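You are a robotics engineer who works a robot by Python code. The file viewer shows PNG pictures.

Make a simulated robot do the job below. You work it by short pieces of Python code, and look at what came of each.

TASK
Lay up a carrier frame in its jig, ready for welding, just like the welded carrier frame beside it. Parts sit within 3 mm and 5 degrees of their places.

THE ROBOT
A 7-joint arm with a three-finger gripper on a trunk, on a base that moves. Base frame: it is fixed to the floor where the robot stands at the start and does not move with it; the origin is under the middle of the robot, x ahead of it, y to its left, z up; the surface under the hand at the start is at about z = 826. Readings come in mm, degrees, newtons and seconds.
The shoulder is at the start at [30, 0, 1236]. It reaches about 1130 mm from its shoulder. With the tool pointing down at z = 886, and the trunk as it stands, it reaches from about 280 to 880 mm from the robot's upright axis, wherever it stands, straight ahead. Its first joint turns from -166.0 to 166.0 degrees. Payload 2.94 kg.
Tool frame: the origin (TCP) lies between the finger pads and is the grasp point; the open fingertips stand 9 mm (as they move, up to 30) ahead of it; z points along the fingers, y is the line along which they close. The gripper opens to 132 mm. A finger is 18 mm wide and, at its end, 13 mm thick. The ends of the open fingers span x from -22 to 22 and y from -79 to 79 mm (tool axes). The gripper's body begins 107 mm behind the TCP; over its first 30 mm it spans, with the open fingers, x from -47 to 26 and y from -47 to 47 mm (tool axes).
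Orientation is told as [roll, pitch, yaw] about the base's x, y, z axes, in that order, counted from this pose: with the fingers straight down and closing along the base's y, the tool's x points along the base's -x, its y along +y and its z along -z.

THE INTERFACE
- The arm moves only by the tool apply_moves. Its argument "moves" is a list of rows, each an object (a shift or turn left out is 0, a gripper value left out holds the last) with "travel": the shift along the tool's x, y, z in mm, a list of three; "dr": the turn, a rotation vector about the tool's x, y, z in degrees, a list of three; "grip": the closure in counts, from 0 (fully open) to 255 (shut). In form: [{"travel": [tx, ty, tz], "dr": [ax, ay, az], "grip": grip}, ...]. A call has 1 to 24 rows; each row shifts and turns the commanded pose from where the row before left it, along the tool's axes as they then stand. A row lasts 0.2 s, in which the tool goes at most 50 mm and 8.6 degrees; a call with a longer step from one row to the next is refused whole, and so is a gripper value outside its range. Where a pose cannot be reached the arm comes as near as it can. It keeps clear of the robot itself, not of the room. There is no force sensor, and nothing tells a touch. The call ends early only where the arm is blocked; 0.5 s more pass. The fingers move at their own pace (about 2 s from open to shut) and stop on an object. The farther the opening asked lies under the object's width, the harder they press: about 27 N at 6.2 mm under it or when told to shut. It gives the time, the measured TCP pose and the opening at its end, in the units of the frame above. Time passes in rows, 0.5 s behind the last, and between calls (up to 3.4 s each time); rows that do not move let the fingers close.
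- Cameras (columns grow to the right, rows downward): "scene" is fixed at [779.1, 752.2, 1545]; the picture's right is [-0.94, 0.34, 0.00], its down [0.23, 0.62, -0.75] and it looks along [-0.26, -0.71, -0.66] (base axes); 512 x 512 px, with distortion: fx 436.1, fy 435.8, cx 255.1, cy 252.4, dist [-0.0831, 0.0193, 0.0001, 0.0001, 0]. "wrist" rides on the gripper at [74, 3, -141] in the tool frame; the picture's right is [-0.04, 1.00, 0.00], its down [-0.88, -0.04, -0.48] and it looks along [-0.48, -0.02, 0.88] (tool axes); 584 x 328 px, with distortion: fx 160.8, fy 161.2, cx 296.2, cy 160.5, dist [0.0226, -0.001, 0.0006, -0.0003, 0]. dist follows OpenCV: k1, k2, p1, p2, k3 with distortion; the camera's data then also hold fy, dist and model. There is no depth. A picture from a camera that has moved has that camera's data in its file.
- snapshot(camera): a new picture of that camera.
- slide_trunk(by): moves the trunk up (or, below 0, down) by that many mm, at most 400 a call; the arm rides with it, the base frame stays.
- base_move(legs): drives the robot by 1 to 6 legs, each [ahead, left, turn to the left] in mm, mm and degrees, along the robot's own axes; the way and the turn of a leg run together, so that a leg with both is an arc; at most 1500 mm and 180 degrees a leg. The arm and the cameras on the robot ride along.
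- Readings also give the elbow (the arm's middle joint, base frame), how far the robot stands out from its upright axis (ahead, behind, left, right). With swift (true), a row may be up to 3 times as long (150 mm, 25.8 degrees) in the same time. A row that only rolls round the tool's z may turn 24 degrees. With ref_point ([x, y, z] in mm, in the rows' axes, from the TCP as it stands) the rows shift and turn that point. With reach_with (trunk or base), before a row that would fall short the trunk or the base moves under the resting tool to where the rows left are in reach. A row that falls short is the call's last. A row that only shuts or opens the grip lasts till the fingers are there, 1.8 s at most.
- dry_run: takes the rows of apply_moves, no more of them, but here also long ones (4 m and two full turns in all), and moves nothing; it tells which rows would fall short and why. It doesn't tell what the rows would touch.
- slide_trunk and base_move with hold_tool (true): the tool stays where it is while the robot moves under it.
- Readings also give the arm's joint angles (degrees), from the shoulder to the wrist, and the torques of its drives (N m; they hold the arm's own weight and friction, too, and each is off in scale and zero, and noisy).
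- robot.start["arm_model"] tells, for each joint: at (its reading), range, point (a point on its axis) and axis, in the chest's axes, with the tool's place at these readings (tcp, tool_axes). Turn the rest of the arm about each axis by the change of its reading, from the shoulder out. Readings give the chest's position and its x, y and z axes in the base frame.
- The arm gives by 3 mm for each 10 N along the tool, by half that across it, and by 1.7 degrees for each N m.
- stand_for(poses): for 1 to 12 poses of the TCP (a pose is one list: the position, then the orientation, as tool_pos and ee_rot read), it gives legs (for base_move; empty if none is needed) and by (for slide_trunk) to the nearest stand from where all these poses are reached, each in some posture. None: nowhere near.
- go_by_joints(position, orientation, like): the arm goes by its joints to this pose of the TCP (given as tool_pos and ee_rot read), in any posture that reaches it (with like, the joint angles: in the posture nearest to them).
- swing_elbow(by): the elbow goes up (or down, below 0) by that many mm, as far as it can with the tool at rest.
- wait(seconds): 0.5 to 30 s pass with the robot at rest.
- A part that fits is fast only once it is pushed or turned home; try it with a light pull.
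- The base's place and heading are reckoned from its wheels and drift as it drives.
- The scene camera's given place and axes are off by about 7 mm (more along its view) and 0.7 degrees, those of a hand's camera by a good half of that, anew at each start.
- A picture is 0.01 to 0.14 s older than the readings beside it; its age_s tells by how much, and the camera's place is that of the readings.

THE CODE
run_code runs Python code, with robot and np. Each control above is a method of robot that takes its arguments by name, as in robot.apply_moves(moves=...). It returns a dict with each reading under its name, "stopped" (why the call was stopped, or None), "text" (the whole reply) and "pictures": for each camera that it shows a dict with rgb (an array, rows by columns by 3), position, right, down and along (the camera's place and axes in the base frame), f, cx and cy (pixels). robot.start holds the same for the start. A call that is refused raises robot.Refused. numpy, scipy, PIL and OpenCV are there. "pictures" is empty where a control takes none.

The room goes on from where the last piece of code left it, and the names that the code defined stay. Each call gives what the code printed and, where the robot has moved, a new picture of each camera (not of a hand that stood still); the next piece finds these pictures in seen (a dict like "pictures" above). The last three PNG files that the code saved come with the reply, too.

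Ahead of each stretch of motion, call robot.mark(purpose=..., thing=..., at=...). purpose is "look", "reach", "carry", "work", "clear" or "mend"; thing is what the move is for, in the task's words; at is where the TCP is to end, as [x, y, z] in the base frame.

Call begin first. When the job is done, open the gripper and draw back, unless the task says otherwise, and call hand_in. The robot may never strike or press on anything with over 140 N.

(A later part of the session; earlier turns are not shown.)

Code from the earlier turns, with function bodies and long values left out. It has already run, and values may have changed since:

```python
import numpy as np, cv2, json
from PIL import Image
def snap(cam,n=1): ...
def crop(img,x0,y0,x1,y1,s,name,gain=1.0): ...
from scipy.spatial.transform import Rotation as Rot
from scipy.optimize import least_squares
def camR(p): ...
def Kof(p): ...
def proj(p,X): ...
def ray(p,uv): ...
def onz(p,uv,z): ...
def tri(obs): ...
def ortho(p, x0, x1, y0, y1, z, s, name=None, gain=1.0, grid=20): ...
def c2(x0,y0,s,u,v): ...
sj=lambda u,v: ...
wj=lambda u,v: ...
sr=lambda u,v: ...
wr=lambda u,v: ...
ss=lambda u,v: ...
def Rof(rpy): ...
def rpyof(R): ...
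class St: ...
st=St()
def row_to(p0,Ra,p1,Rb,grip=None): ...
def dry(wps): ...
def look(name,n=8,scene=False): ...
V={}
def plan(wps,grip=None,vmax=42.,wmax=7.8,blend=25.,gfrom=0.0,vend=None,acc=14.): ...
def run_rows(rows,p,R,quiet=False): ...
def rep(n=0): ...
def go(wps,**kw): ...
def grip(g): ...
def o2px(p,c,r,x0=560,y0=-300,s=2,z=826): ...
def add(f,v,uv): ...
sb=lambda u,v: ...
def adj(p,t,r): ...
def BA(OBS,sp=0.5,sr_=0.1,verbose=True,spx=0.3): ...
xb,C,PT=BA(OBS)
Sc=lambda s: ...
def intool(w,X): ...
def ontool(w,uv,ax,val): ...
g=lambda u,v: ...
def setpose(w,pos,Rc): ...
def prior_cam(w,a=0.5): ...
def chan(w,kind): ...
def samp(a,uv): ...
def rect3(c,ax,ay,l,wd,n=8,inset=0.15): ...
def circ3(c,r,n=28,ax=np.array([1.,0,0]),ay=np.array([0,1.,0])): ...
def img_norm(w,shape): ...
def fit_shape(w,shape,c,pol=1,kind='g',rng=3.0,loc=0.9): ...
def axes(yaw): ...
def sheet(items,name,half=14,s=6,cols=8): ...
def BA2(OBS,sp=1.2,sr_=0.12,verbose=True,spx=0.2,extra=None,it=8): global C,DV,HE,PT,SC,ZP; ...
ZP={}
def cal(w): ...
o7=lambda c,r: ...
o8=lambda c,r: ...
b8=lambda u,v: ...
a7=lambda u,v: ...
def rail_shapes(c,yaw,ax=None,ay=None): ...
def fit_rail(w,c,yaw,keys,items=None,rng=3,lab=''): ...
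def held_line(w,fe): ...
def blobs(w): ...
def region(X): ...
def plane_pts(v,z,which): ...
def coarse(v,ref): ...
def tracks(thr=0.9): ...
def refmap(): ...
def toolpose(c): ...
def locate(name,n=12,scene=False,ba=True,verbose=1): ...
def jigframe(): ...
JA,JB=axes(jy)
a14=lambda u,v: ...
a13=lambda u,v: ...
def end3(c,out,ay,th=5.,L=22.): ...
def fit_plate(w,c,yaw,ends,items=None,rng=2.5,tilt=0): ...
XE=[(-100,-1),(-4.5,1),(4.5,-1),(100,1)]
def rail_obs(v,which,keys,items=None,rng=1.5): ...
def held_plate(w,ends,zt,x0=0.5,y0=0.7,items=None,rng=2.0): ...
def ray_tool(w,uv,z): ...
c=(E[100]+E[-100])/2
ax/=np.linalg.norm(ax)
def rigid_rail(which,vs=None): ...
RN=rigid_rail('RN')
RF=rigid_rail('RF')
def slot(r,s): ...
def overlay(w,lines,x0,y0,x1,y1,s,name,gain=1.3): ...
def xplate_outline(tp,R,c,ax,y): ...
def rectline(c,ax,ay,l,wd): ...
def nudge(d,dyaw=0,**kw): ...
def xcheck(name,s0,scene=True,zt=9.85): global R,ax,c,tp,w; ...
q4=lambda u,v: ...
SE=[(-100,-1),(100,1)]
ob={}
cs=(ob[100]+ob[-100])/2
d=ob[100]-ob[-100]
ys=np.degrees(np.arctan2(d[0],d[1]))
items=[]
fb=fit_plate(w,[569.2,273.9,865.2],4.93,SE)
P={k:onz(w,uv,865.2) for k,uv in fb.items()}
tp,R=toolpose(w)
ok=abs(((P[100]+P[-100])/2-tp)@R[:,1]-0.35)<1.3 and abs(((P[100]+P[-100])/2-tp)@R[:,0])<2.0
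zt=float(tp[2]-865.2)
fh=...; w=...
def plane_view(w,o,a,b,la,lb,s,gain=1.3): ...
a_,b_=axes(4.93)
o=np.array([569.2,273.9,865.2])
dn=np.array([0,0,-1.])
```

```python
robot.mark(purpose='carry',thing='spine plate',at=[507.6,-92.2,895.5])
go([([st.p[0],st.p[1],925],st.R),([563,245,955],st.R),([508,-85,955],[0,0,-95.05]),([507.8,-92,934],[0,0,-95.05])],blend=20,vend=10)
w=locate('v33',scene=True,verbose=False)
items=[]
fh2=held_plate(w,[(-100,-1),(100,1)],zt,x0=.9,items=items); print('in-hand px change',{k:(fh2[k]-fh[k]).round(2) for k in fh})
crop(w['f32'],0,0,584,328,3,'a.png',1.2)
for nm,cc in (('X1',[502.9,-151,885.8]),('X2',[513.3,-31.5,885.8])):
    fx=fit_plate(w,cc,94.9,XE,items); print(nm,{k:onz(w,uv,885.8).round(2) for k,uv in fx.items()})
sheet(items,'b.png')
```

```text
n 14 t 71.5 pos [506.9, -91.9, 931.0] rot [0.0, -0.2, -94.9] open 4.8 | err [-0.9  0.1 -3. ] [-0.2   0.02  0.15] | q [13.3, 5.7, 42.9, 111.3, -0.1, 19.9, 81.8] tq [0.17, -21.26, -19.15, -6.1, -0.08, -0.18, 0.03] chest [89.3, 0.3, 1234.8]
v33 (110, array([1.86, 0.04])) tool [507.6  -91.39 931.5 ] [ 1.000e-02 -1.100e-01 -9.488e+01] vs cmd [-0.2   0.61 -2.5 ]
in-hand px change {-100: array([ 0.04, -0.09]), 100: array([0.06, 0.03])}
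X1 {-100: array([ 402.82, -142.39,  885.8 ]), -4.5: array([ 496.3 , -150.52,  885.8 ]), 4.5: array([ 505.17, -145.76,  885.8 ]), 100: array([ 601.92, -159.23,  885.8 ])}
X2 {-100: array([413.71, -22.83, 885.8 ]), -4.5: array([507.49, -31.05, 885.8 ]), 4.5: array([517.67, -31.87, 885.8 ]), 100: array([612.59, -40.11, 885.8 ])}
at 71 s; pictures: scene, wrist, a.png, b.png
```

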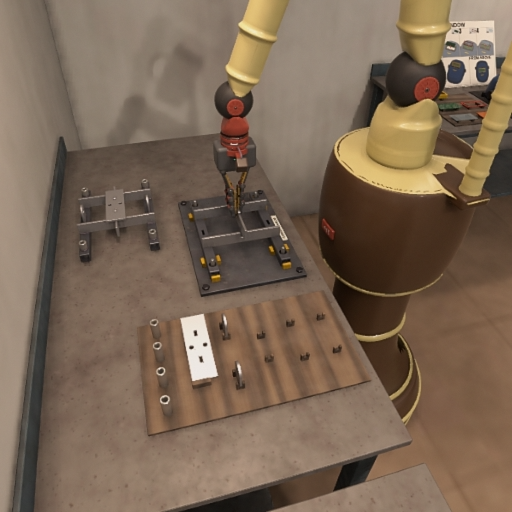

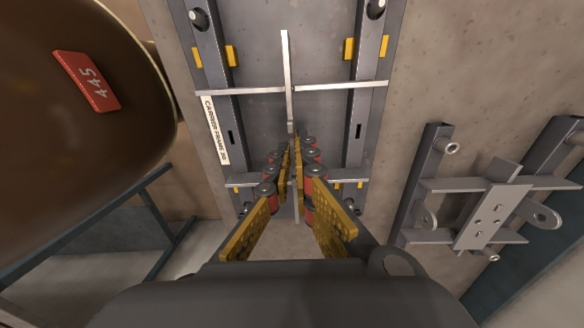

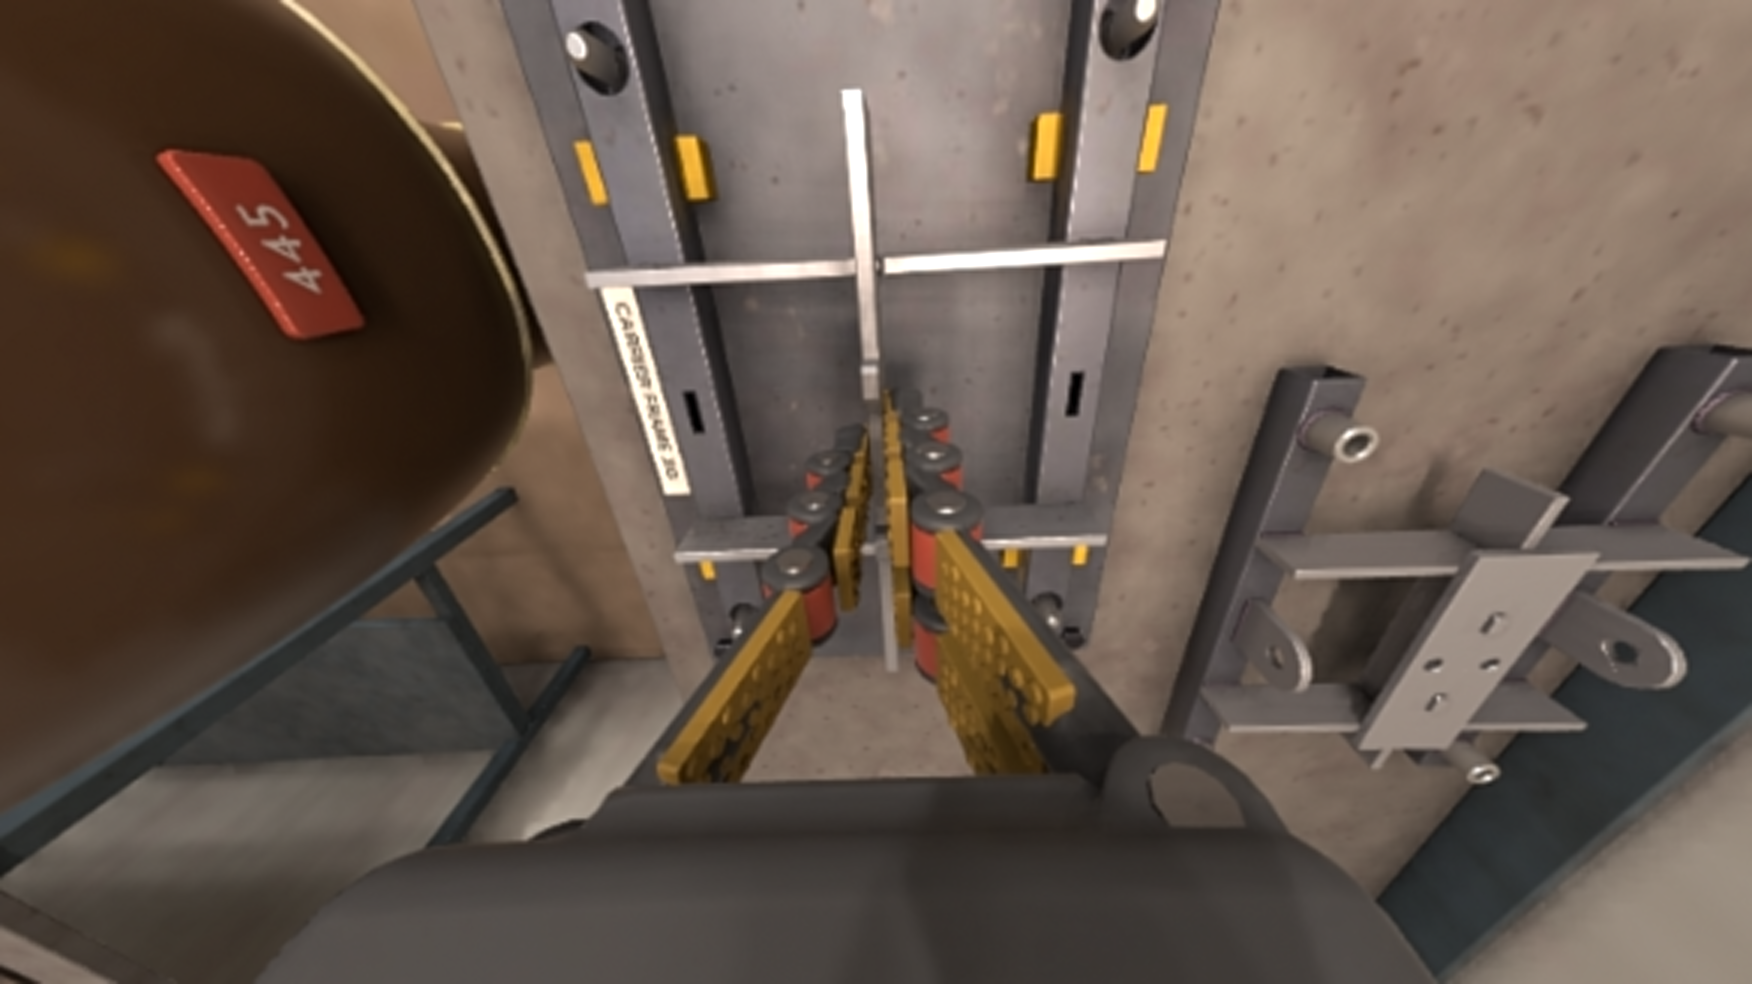

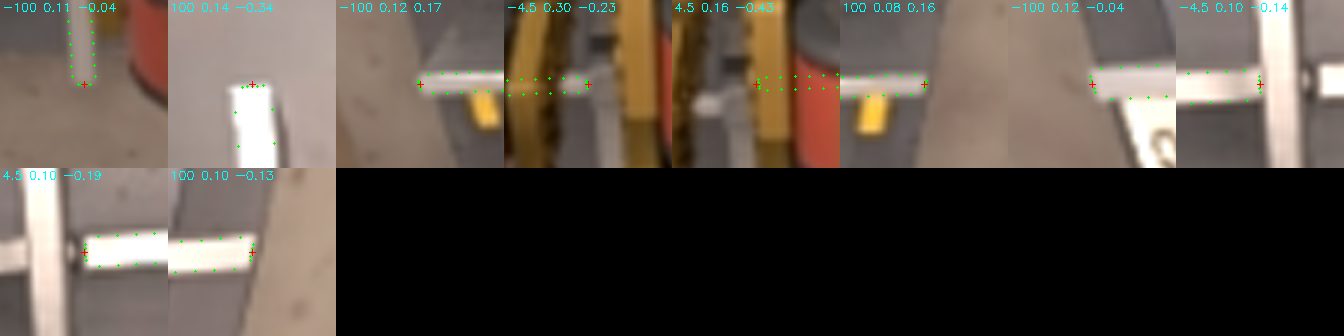

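```python
X1=np.array([502.5,-150.9,885.8]);X2=np.array([513.15,-31.5,885.8])
def scheck(name=None,scene=False):
    global tp,R,c,ax,w
    if name: w=locate(name,scene=scene,verbose=False)
    fh2=held_plate(w,[(-100,-1),(100,1)],zt,x0=.9); print('in-hand px change',{k:(fh2[k]-fh[k]).round(2) for k in fh})
    tp,R=toolpose(w); E={k:ray_tool(w,uv,zt) for k,uv in fh2.items()}
    c=(E[100]+E[-100])/2; ax=(E[100]-E[-100]); print('len',np.linalg.norm(ax).round(2),'c',c.round(2)); ax/=np.linalg.norm(ax)
    for s,X0 in ((-59.85,X1),(59.85,X2)):
        fx=fit_plate(w,X0,94.9,SE); m=np.mean([onz(w,uv,885.8) for uv in fx.values()],0)
        X=tp+R@(c+ax*s+[0,0,30]); print('notch - spine',(X0-X).round(2),'this view',(m-X).round(2))
    crop(w['f32'],260,20,330,235,5,'b.png',1.2)
scheck()
```

```text
in-hand px change {-100: array([ 0.04, -0.09]), 100: array([0.06, 0.03])}
len 200.23 c [1.2  0.13 9.69]
notch - spine [-0.17 -0.99 -6.13] this view [-0.29 -0.9  -6.13]
notch - spine [ 0.16 -0.84 -5.89] this view [ 0.16 -0.81 -5.89]
at 71 s; pictures: b.png
```

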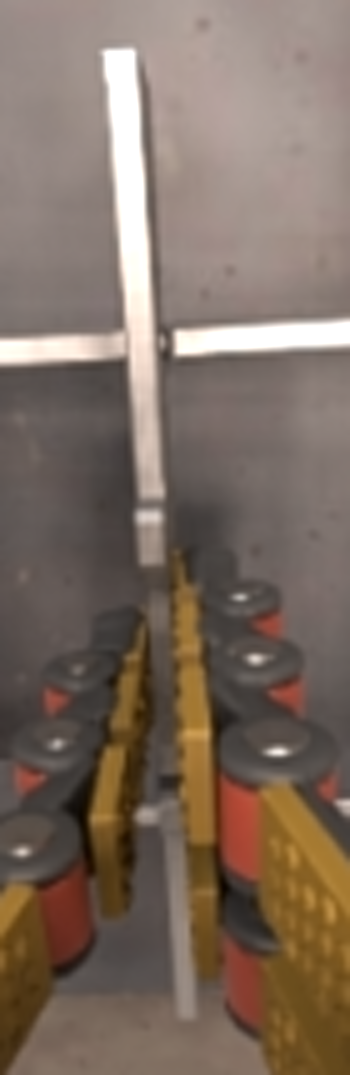

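```python
Rn=Rot.from_euler('z',-0.15,degrees=True).as_matrix()@st.R
go([(st.p+[0,-0.9,-2.0],Rn),(st.p+[0,-0.9,-12],Rn)],acc=2,vend=2,vmax=3,wmax=1,blend=1)
scheck('v34')
```

```text
n 5 t 73.4 pos [507.7, -92.5, 920.1] rot [0.0, -0.2, -95.3] open 4.8 | err [-0.1  0.4 -1.9] [-0.2   0.02 -0.1 ] | q [13.3, 7.0, 43.7, 110.5, -0.3, 18.6, 82.4] tq [0.18, -21.09, -18.4, -6.14, 0.13, -0.24, -0.04] chest [89.1, 0.3, 1234.8]
v34 (120, array([-0.22, -0.17])) tool [507.06 -92.67 920.05] [-2.00e-02 -1.30e-01 -9.54e+01] vs cmd [-0.74  0.23 -1.95]
in-hand px change {-100: array([ 0.01, -0.16]), 100: array([0.07, 0.03])}
len 200.09 c [1.27 0.09 9.69]
notch - spine [0.98 0.18 5.3 ] this view [0.66 0.19 5.3 ]
notch - spine [0.19 0.43 5.58] this view [0.21 0.56 5.58]
at 73 s; pictures: scene, wrist, b.png
```

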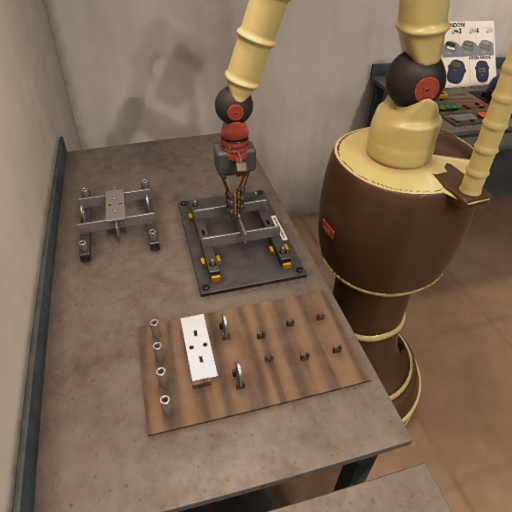

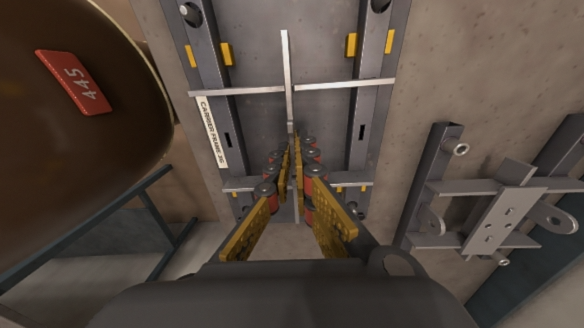

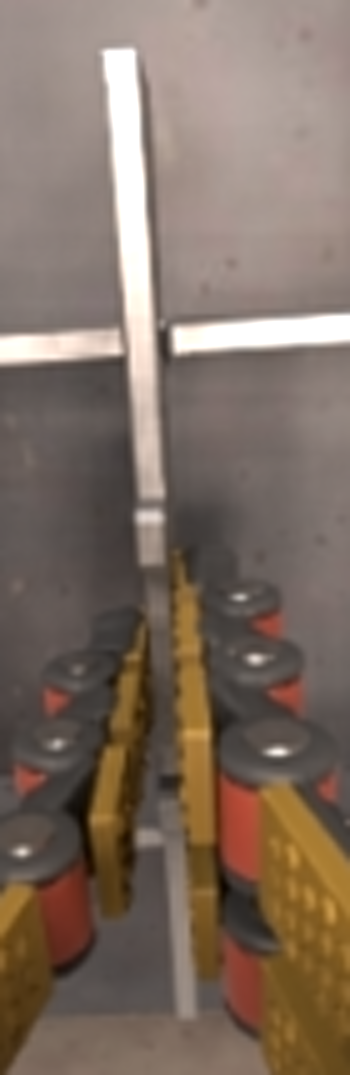

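```python
Rn=Rot.from_euler('z',0.15,degrees=True).as_matrix()@st.R
go([(st.p+[0.4,0.25,-3.0],Rn),(st.p+[0.4,0.25,-25.8],Rn)],acc=2.5,vend=2,vmax=5,wmax=1,blend=1)
scheck('v35',scene=True); print((tp+R@c).round(2))
crop(V['v35']['scene']['f32'],180,165,305,290,8,'a.png',1.5)
```

```text
n 7 t 75.3 pos [507.7, -93.2, 894.8] rot [0.0, -0.2, -95.3] open 4.8 | err [-0.5 -0.5 -1.4] [-0.2   0.02 -0.25] | q [13.4, 9.8, 45.2, 108.8, -0.2, 16.0, 82.2] tq [1.64, -22.19, -18.63, -4.93, 0.05, -0.37, -0.05] chest [89.0, 0.3, 1234.8]
v35 (111, array([0.01, 0.7 ])) tool [508.12 -92.58 895.78] [-8.000e-02 -1.000e-01 -9.528e+01] vs cmd [-0.08  0.07 -0.42]
in-hand px change {-100: array([ 0.05, -0.1 ]), 100: array([0.04, 0.03])}
len 200.16 c [1.28 0.11 9.69]
notch - spine [-0.21  0.06 29.61] this view [-3.700e-01 -2.000e-02  2.961e+01]
notch - spine [-0.7   0.28 29.82] this view [-0.27  0.22 29.82]
[508.32 -91.33 886.08]
at 75 s; pictures: scene, wrist, b.png, a.png
```

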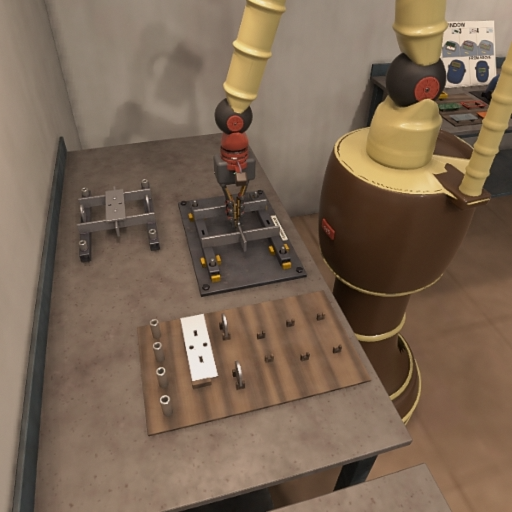

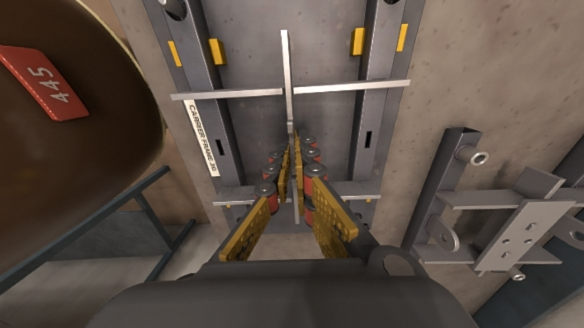

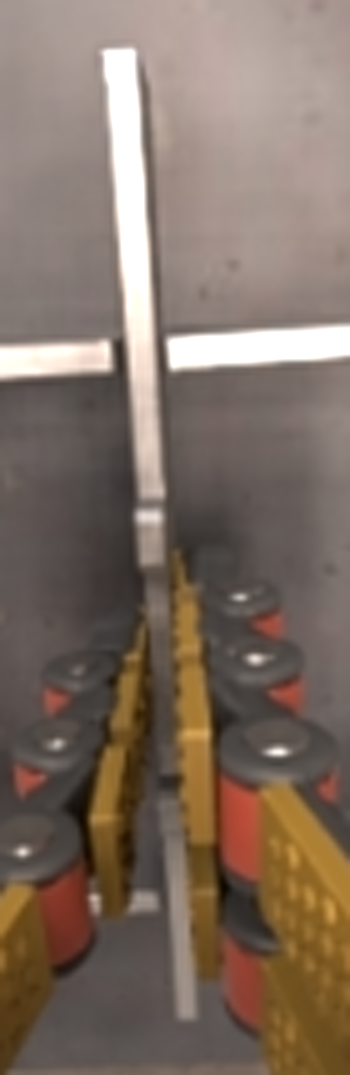

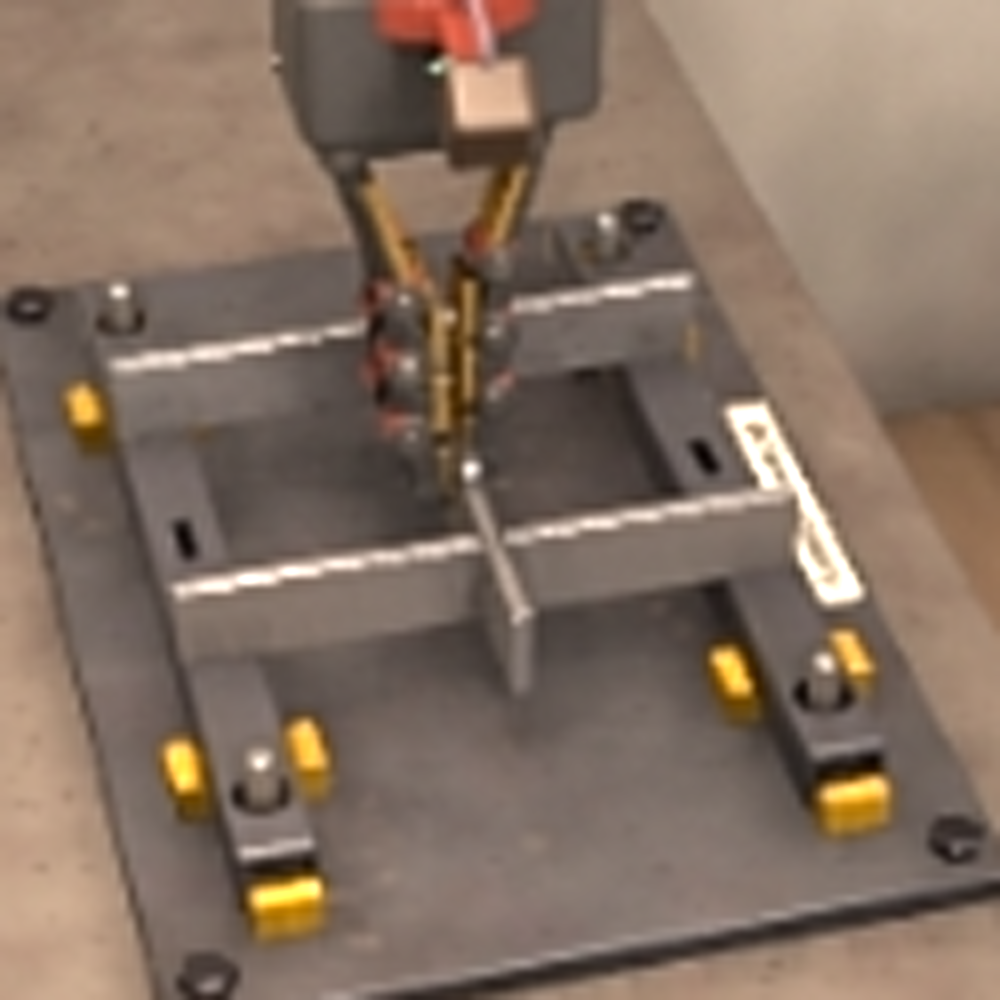

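```python
a_,b_=axes(4.9)
LG={}
for nm,g0 in (('L1',[632.5,208,863.]),('L2',[642.5,327,863.])):
    g0=np.array(g0); rows=[]
    for v,s in (('v16',-1),('v17',-1),('v23',-1),('v24',-1),('v3',1)):
        rows.append(plane_view(C[v],g0+s*2.5*b_,a_,dn,(-25,25),(-30,45),5.5))
    LG[nm]=np.hstack(rows)
Image.fromarray(np.vstack(list(LG.values()))).save('a.png')
```

```text
at 75 s; pictures: a.png
```

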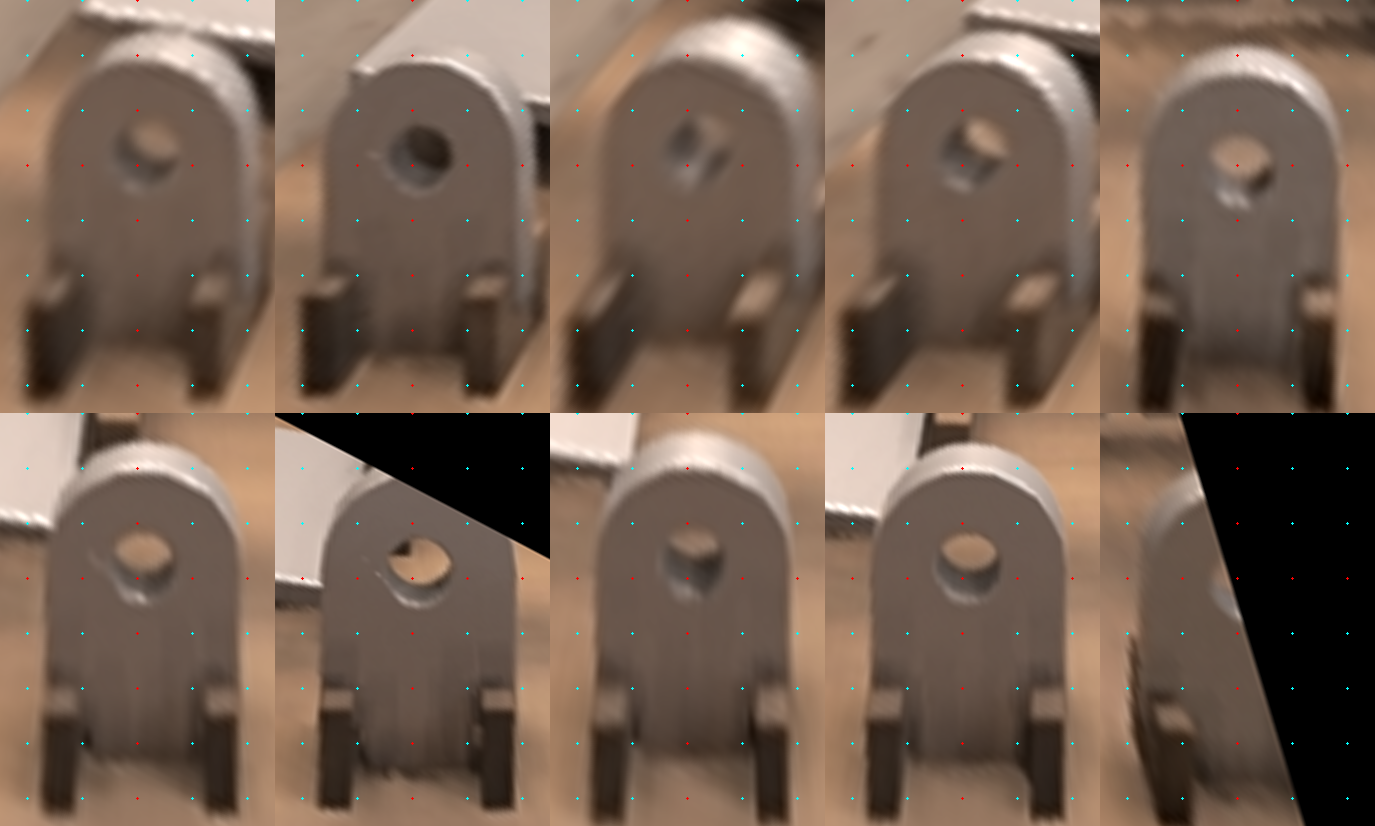

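```python
up=np.array([0,0,1.])
def lug_face(c,a):
    P,T,O=circ3(c,6.0,16,a,up); O=-O   # outward from the metal
    return P,T,O
def lug_edges(w,x,side):
    """samples on the near face's outline"""
    a,b=axes(x[3]); c=x[:3]+side*2.5*b; t=np.radians(x[4]); a2=a*np.cos(t)+up*np.sin(t); u2=up*np.cos(t)-a*np.sin(t)
    P,T,O=circ3(c,6.0,16,a2,u2); P=list(P);T=list(T);O=list(-O)
    for th in np.radians(np.linspace(15,165,11)): o=a2*np.cos(th)+u2*np.sin(th); P.append(c+x[5]*o);T.append(-a2*np.sin(th)+u2*np.cos(th));O.append(o)
    for s in (1,-1):
        for h in np.linspace(0,-17,7): P.append(c+s*x[5]*a2+h*u2);T.append(u2);O.append(s*a2)
    return np.array(P),np.array(T),np.array(O)
def fit_model(vs,fn,x0,prior,rngs=(2.0,1.2,0.8,0.8),show=None,minpk=5):
    x=np.array(x0,float)
    for rg in rngs:
        M=[]
        for v,arg in vs:
            w=C[v]; a=chan(w,'g'); p,n=img_norm(w,fn(w,x,arg)); ts=np.arange(-rg,rg+.01,.05)
            q=p[:,None]+ts[None,:,None]*n[:,None]; g=np.abs(samp(a,q+.5*n[:,None])-samp(a,q-.5*n[:,None])); k=g.argmax(1)
            ok=(k>0)&(k<len(ts)-1)&(g.max(1)>minpk)&(p[:,0]>3)&(p[:,0]<a.shape[1]-4)&(p[:,1]>3)&(p[:,1]<a.shape[0]-4)
            M.append((w,arg,ok,(p+ts[k][:,None]*n)[ok],n[ok]))
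        def res(y): return np.concatenate([((proj(w,fn(w,y,arg)[0][ok])-m)*n).sum(1)/.25 for w,arg,ok,m,n in M]+[(y-x0)/prior])
        s=least_squares(res,x,loss='cauchy'); x=s.x
    if show:
        it=[]
        for w,arg,ok,m,n in M: p=proj(w,fn(w,x,arg)[0]); it.append((w['name'],w,p.mean(0),p))
        sheet(it,show[0],half=show[1],s=show[2],cols=show[3])
    return x,np.median(np.abs(s.fun))*.25
L1,e1=fit_model([('v16',-1),('v17',-1),('v23',-1),('v24',-1),('v3',1),('v31',-1)],lug_edges,np.array([633.5,209,862.5,4.9,0,17.5]),np.array([3,3,3,2,2,.5]),show=('a.png',30,4,6))
L2,e2=fit_model([('v16',-1),('v17',-1),('v23',-1),('v24',-1),('v30',-1),('v31',-1)],lug_edges,np.array([643.7,328,862.5,4.9,0,17.5]),np.array([3,3,3,2,2,.5]),show=('b.png',30,4,6))
print(L1.round(2),e1,L2.round(2),e2)
```

```text
[ 6.3383e+02  2.0824e+02  8.6309e+02  4.7500e+00 -2.9000e-01  1.7820e+01] 0.1057548270205661 [6.4427e+02 3.2753e+02 8.6290e+02 5.0900e+00 3.2000e-01 1.7910e+01] 0.1480607424934532
at 75 s; pictures: a.png, b.png
```

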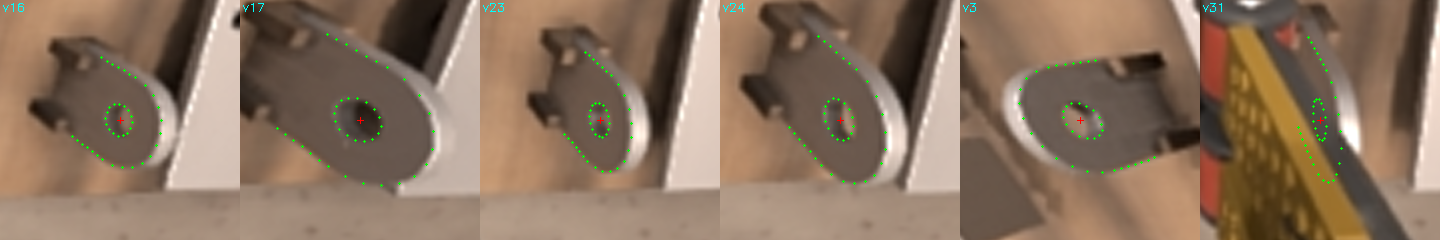

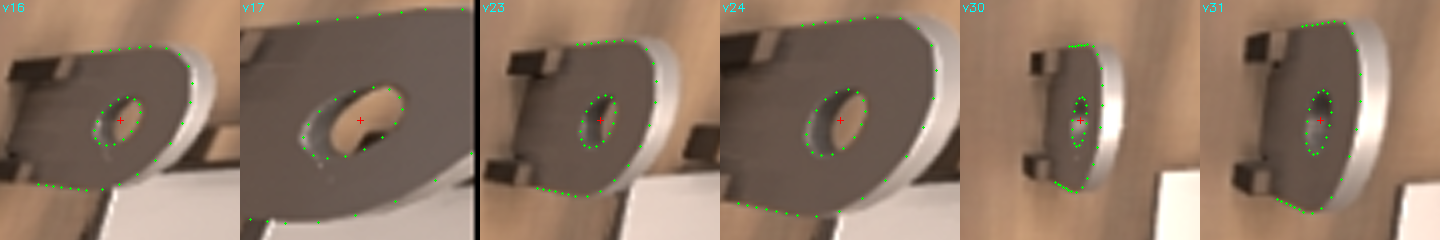

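```python
robot.mark(purpose='clear',thing='spine plate',at=[508,-92,948])
grip(207)
robot.mark(purpose='reach',thing='first lifting lug',at=[633.5,208.2,880])
go([([st.p[0],st.p[1],950],st.R),([628,195,950],[0,0,-94.9]),([633.3,208.2,924],[0,0,-94.9])],blend=25)
w=locate('v36',scene=True,verbose=False)
crop(w['f32'],200,0,584,270,3,'a.png',1.3)
def lug_outline(c,a,u,b,y,R_=17.9,sh=25.5,tab=12):
    pr=[(R_*np.cos(t),R_*np.sin(t)) for t in np.linspace(0,np.pi,19)]+[(-R_,-sh),(-10,-sh),(-10,-sh-tab),(10,-sh-tab),(10,-sh),(R_,-sh),(R_,0)]
    return [c+a*p+u*q+b*y for p,q in pr]
a_,b_=axes(L1[3])
L=[(lug_outline(L1[:3],a_,up,b_,y),col) for y,col in((2.5,(0,255,0)),(-2.5,(255,0,0)))]
Image.fromarray(np.hstack([overlay(w,[],275,115,315,175,14,None),overlay(w,L,275,115,315,175,14,None)])).save('b.png')
```

```text
n 1 t 76.2 pos [508.9, -92.7, 895.3] rot [-0.1, -0.2, -95.3] open 24.6 | err [ 0.7 -0.  -0.9] [-0.19  0.12 -0.25] | q [13.5, 9.9, 45.2, 108.7, -0.3, 16.0, 82.2] tq [1.11, -21.17, -18.31, -4.27, -0.01, -0.06, 0.04] chest [89.0, 0.3, 1234.8]
n 12 t 79.7 pos [633.7, 208.2, 922.2] rot [-0.1, -0.3, -94.9] open 24.6 | err [ 0.4  0.  -1.8] [-0.29  0.13 -0.  ] | q [-21.9, 22.9, 35.9, 89.3, -0.4, 31.7, 117.1] tq [0.74, -28.84, -21.5, -8.0, 0.01, -0.26, -0.04] chest [90.9, 5.3, 1236.1]
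v36 (52, array([0.24, 0.09])) tool [633.37 208.94 922.38] [-3.000e-02 -2.700e-01 -9.477e+01] vs cmd [ 0.07  0.74 -1.62]
at 80 s; pictures: scene, wrist, a.png, b.png
```

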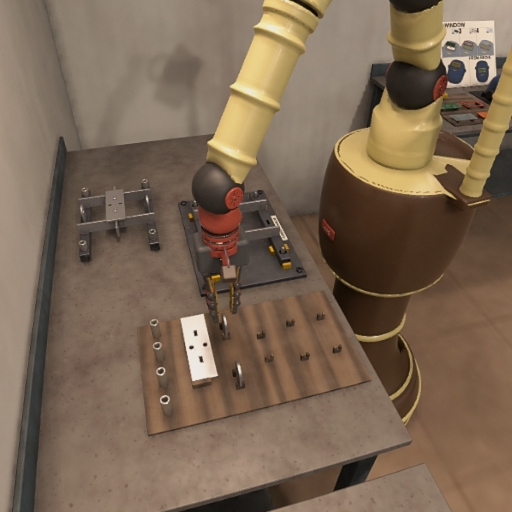

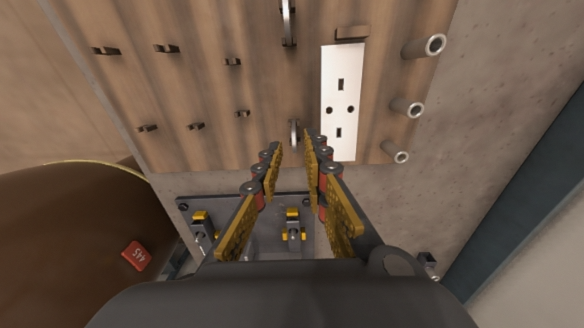

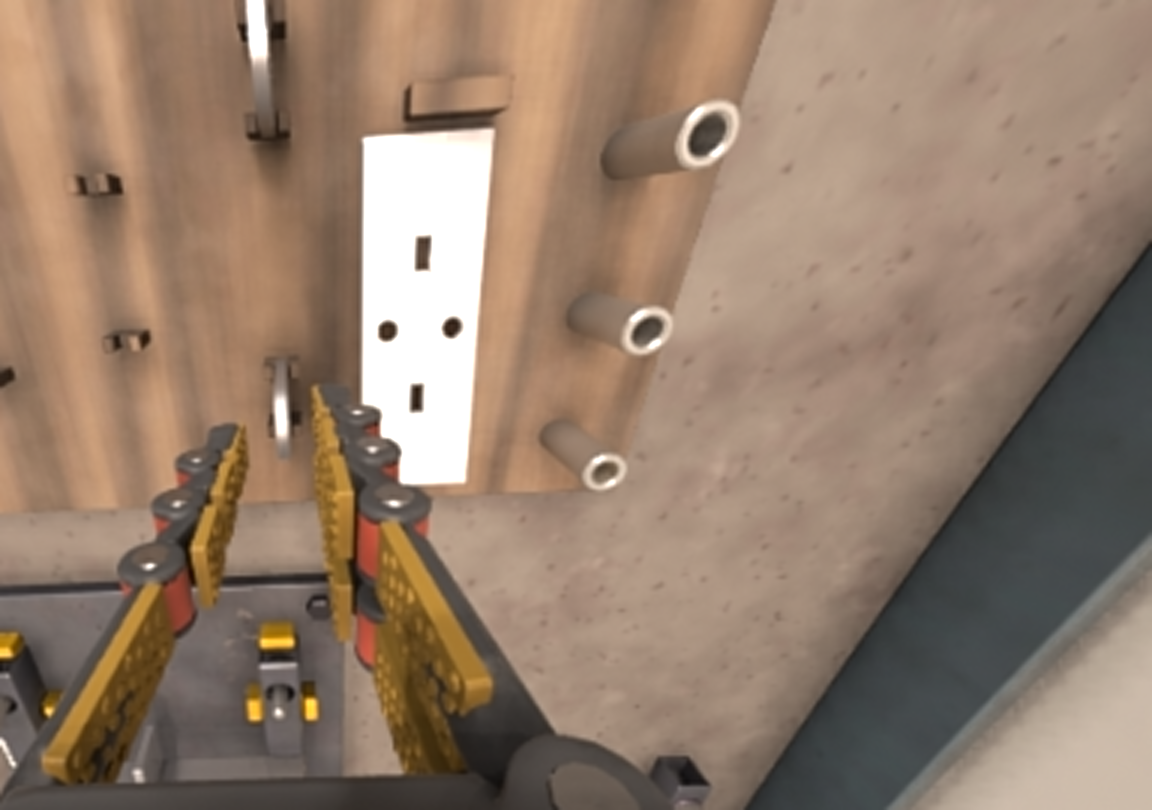

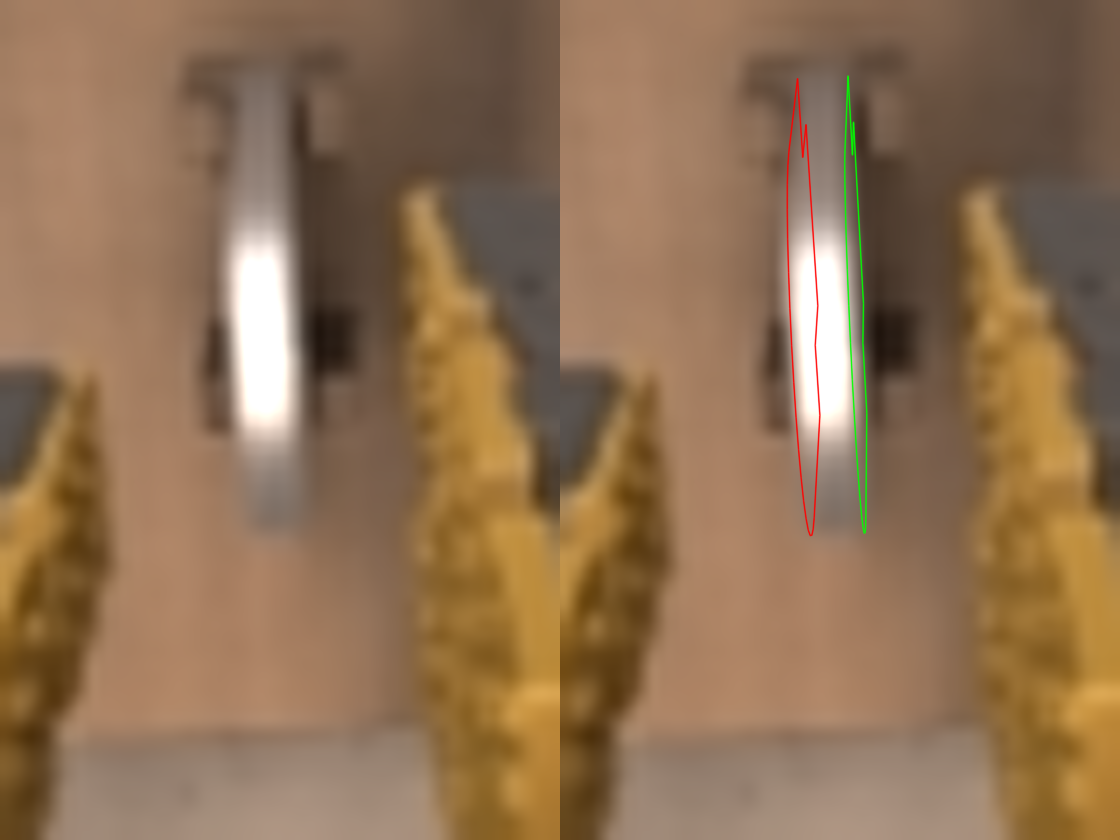

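```python
q3=lambda u,v:c2(200,0,3,u,v)
for f,(c_,r_) in dict(tps1=(417,398),tps2=(423,253),tph1=(388,330),tph2=(452,327),sl1=(604,471),sl2=(647,330),sl3=(707,134),tpc2=(466,483),tpc3=(363,137),tpc4=(494,128)).items(): add(f,'v36',q3(c_,r_))
nudge([0.3,-0.4,-42],0,vend=7,acc=12)
w=locate('v37',verbose=False); tp,R=toolpose(w); print('lug in tool',((L1[:3]-tp)@R).round(2))
L=[(lug_outline(L1[:3],a_,up,b_,y),col) for y,col in((2.5,(0,255,0)),(-2.5,(255,0,0)))]
Image.fromarray(np.hstack([overlay(w,[],275,120,315,180,14,None),overlay(w,L,275,120,315,180,14,None)])).save('b.png')
```

```text
n 4 t 81.4 pos [634.6, 206.8, 879.9] rot [0.0, -0.3, -94.9] open 24.6 | err [ 1.  -1.  -2.1] [-0.3   0.03  0.  ] | q [-21.9, 26.9, 37.4, 87.2, -0.4, 28.3, 117.1] tq [0.43, -29.36, -21.06, -7.3, 0.02, -0.25, 0.04] chest [91.1, 5.3, 1236.1]
v37 (53, array([1.25, 0.22])) tool [634.75 207.79 880.6 ] [-1.000e-02 -2.700e-01 -9.476e+01] vs cmd [ 1.15 -0.01 -1.4 ]
lug in tool [ 0.45 -0.95 17.5 ]
at 81 s; pictures: scene, wrist, b.png
```

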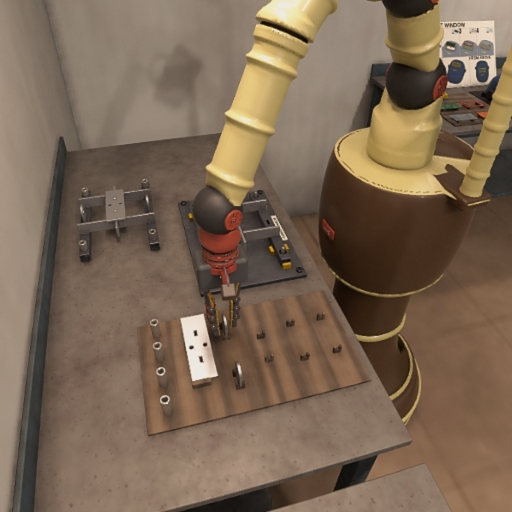

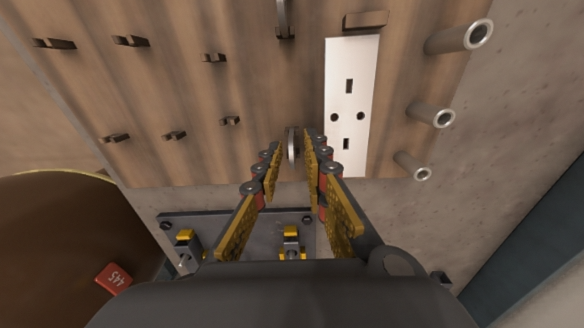

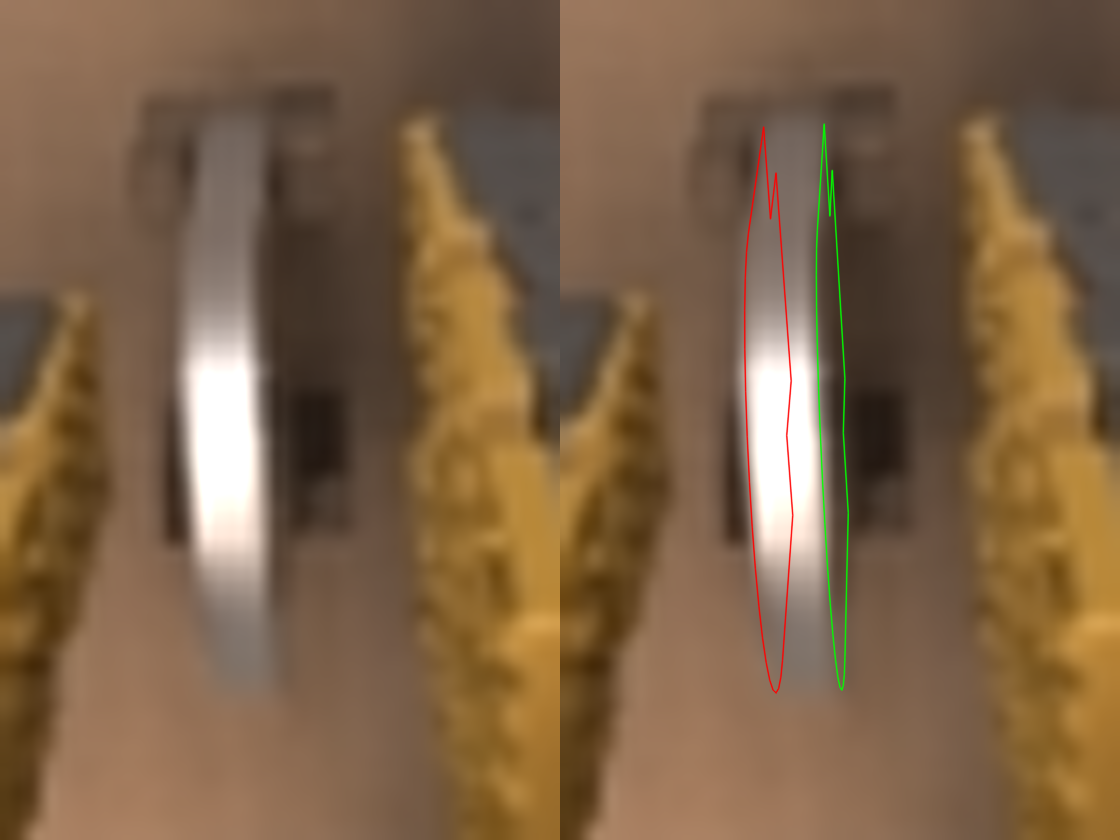

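```python
Ls,e=fit_model([('v13',-1),('v14',-1),('v15',-1),('v33',-1),('v34',-1)],lug_edges,np.array([884.5,-280.2,871,4.9,0,17.9]),np.array([3,3,3,2,2,.2]),show=('a.png',26,4,6)); print(Ls.round(2),e,Ls[2]-ZP['tab'])
p=st.p+[-0.9,0.1,0]
run_rows([row_to(st.p,st.R,p,st.R),{'grip':255}],p,st.R)
w=locate('v38',verbose=False); tp,R=toolpose(w); lc=(L1[:3]-tp)@R; print('lug in tool',lc.round(2))
def lug_overlay(w,lc,name,extra=[]):
    tp,R=toolpose(w)
    L=[(lug_outline(tp+R@lc,R[:,0],-R[:,2],R[:,1],y,sh=28,tab=10),col) for y,col in((2.5,(0,255,0)),(-2.5,(255,0,0)))]+extra
    Image.fromarray(np.hstack([overlay(w,[],275,115,315,175,14,None),overlay(w,L,275,115,315,175,14,None)])).save(name)
lc[1]=0.15; lug_overlay(w,lc,'b.png')
```

```text
[ 882.34 -277.3   872.51    5.01   -1.02   17.62] 0.1552672102956305 53.164143644667206
n 2 t 82.5 pos [632.2, 206.9, 880.9] rot [0.0, 0.1, -94.9] open 4.8 | err [-0.5 -1.  -1.1] [ 0.1  -0.01  0.  ] | q [-21.8, 26.5, 37.6, 87.6, 0.2, 27.8, 116.4] tq [0.43, -29.26, -21.19, -7.52, -0.11, -0.17, -0.01] chest [91.1, 5.3, 1236.1]
v38 (91, array([0.21, 0.62])) tool [632.78 207.79 880.94] [ 7.000e-02  1.300e-01 -9.477e+01] vs cmd [ 0.08 -0.11 -1.06]
lug in tool [ 0.49  0.98 17.85]
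at 83 s; pictures: scene, wrist, a.png, b.png
```

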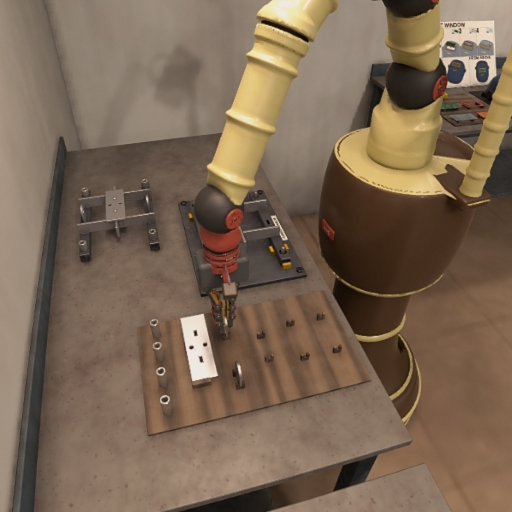

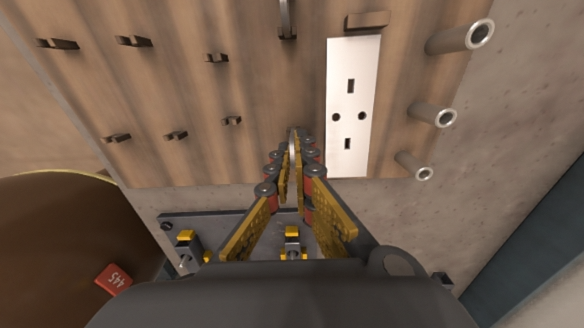

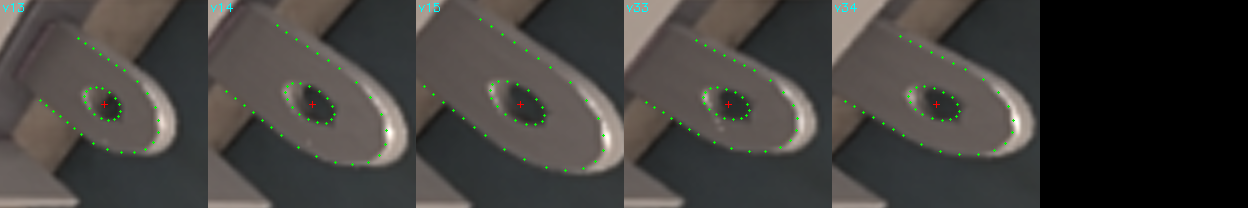

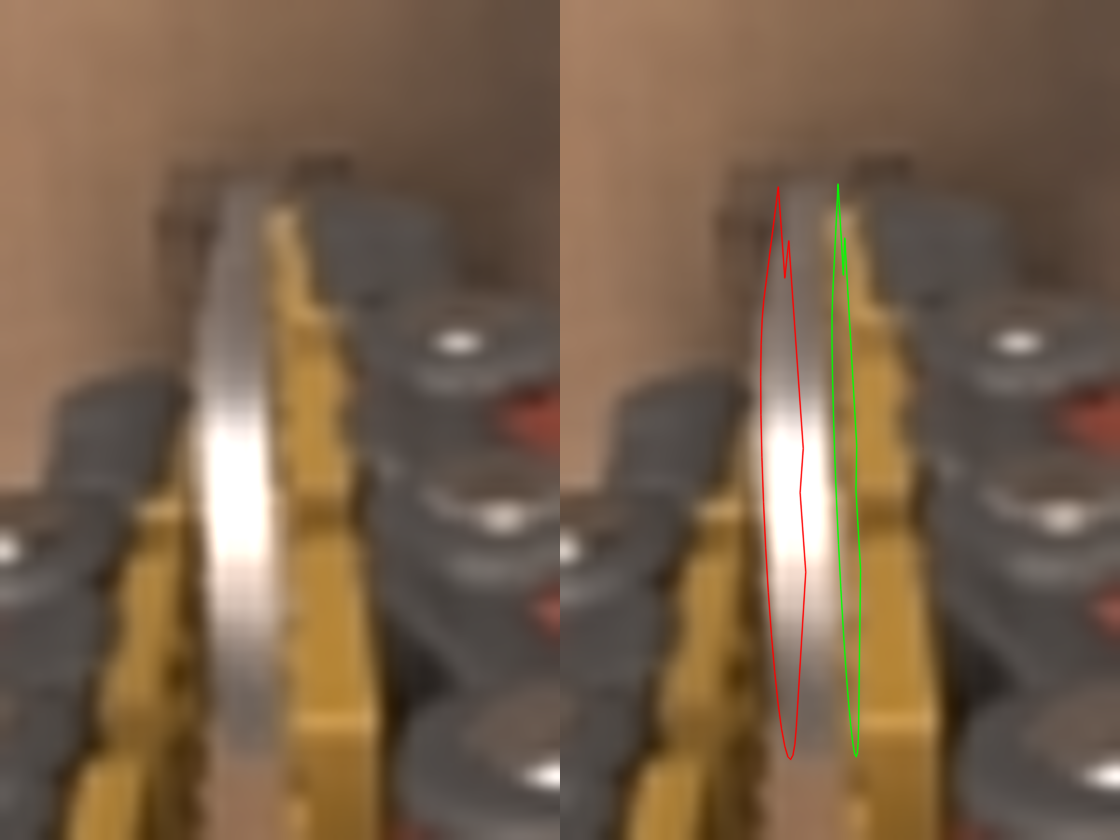

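```python
robot.mark(purpose='carry',thing='first lifting lug',at=[420.8,-84.2,902])
go([([st.p[0],st.p[1],925],st.R),([615,180,965],st.R),([421,-80,965],[0,0,-94.9]),([421.0,-84.2,921],[0,0,-94.9])],blend=20,vend=10)
def lcheck(name,which,scene=False):
    global w,tp,R
    w=locate(name,scene=scene,verbose=False); tp,R=toolpose(w)
    r={'RN':RN,'RF':RF}[which]; T=tp+R@(lc+[0,0,38])
    print('slot - tab',(r[:3]-T).round(2),'dyaw',round(-90-r[3]-rpyof(R)[2],2))
    lug_overlay(w,lc,'b.png',[(rectline(r[:3],JA,JB,21.2,6.2),(0,255,255))])
lcheck('v39','RN',True)
items=[]
for which,r in (('RN',RN),('RF',RF)):
    fe=fit_rail(w,r[:3],r[3],['c','h2'],items,rng=1.5); print(which,{k:onz(w,uv,856.4).round(2) for k,uv in fe.items()},r.round(2))
crop(w['f32'],0,0,584,328,3,'a.png',1.2)
```

```text
n 14 t 86.4 pos [419.4, -84.7, 918.7] rot [-0.2, 0.1, -94.9] open 4.8 | err [-1.6 -0.5 -2.3] [0.12 0.19 0.  ] | q [15.7, -0.9, 47.9, 121.0, 0.4, 12.0, 78.7] tq [0.68, -15.47, -16.33, -3.9, -0.01, -0.01, -0.08] chest [88.9, -0.3, 1238.7]
v39 (71, array([0.75, 0.18])) tool [419.89 -84.36 920.4 ] [-1.500e-01  5.000e-02 -9.485e+01] vs cmd [-1.11 -0.16 -0.6 ]
slot - tab [ 1.02  0.12 -8.29] dyaw 0.02
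RN {'c': array([418.99, -84.63, 856.4 ]), 'h2': array([431.25,  40.52, 856.4 ])} [420.95 -83.71 856.26   4.83]
RF {'c': array([595.03, -98.48, 856.4 ])} [595.29 -98.68 856.74   4.87]
at 86 s; pictures: scene, wrist, b.png, a.png
```

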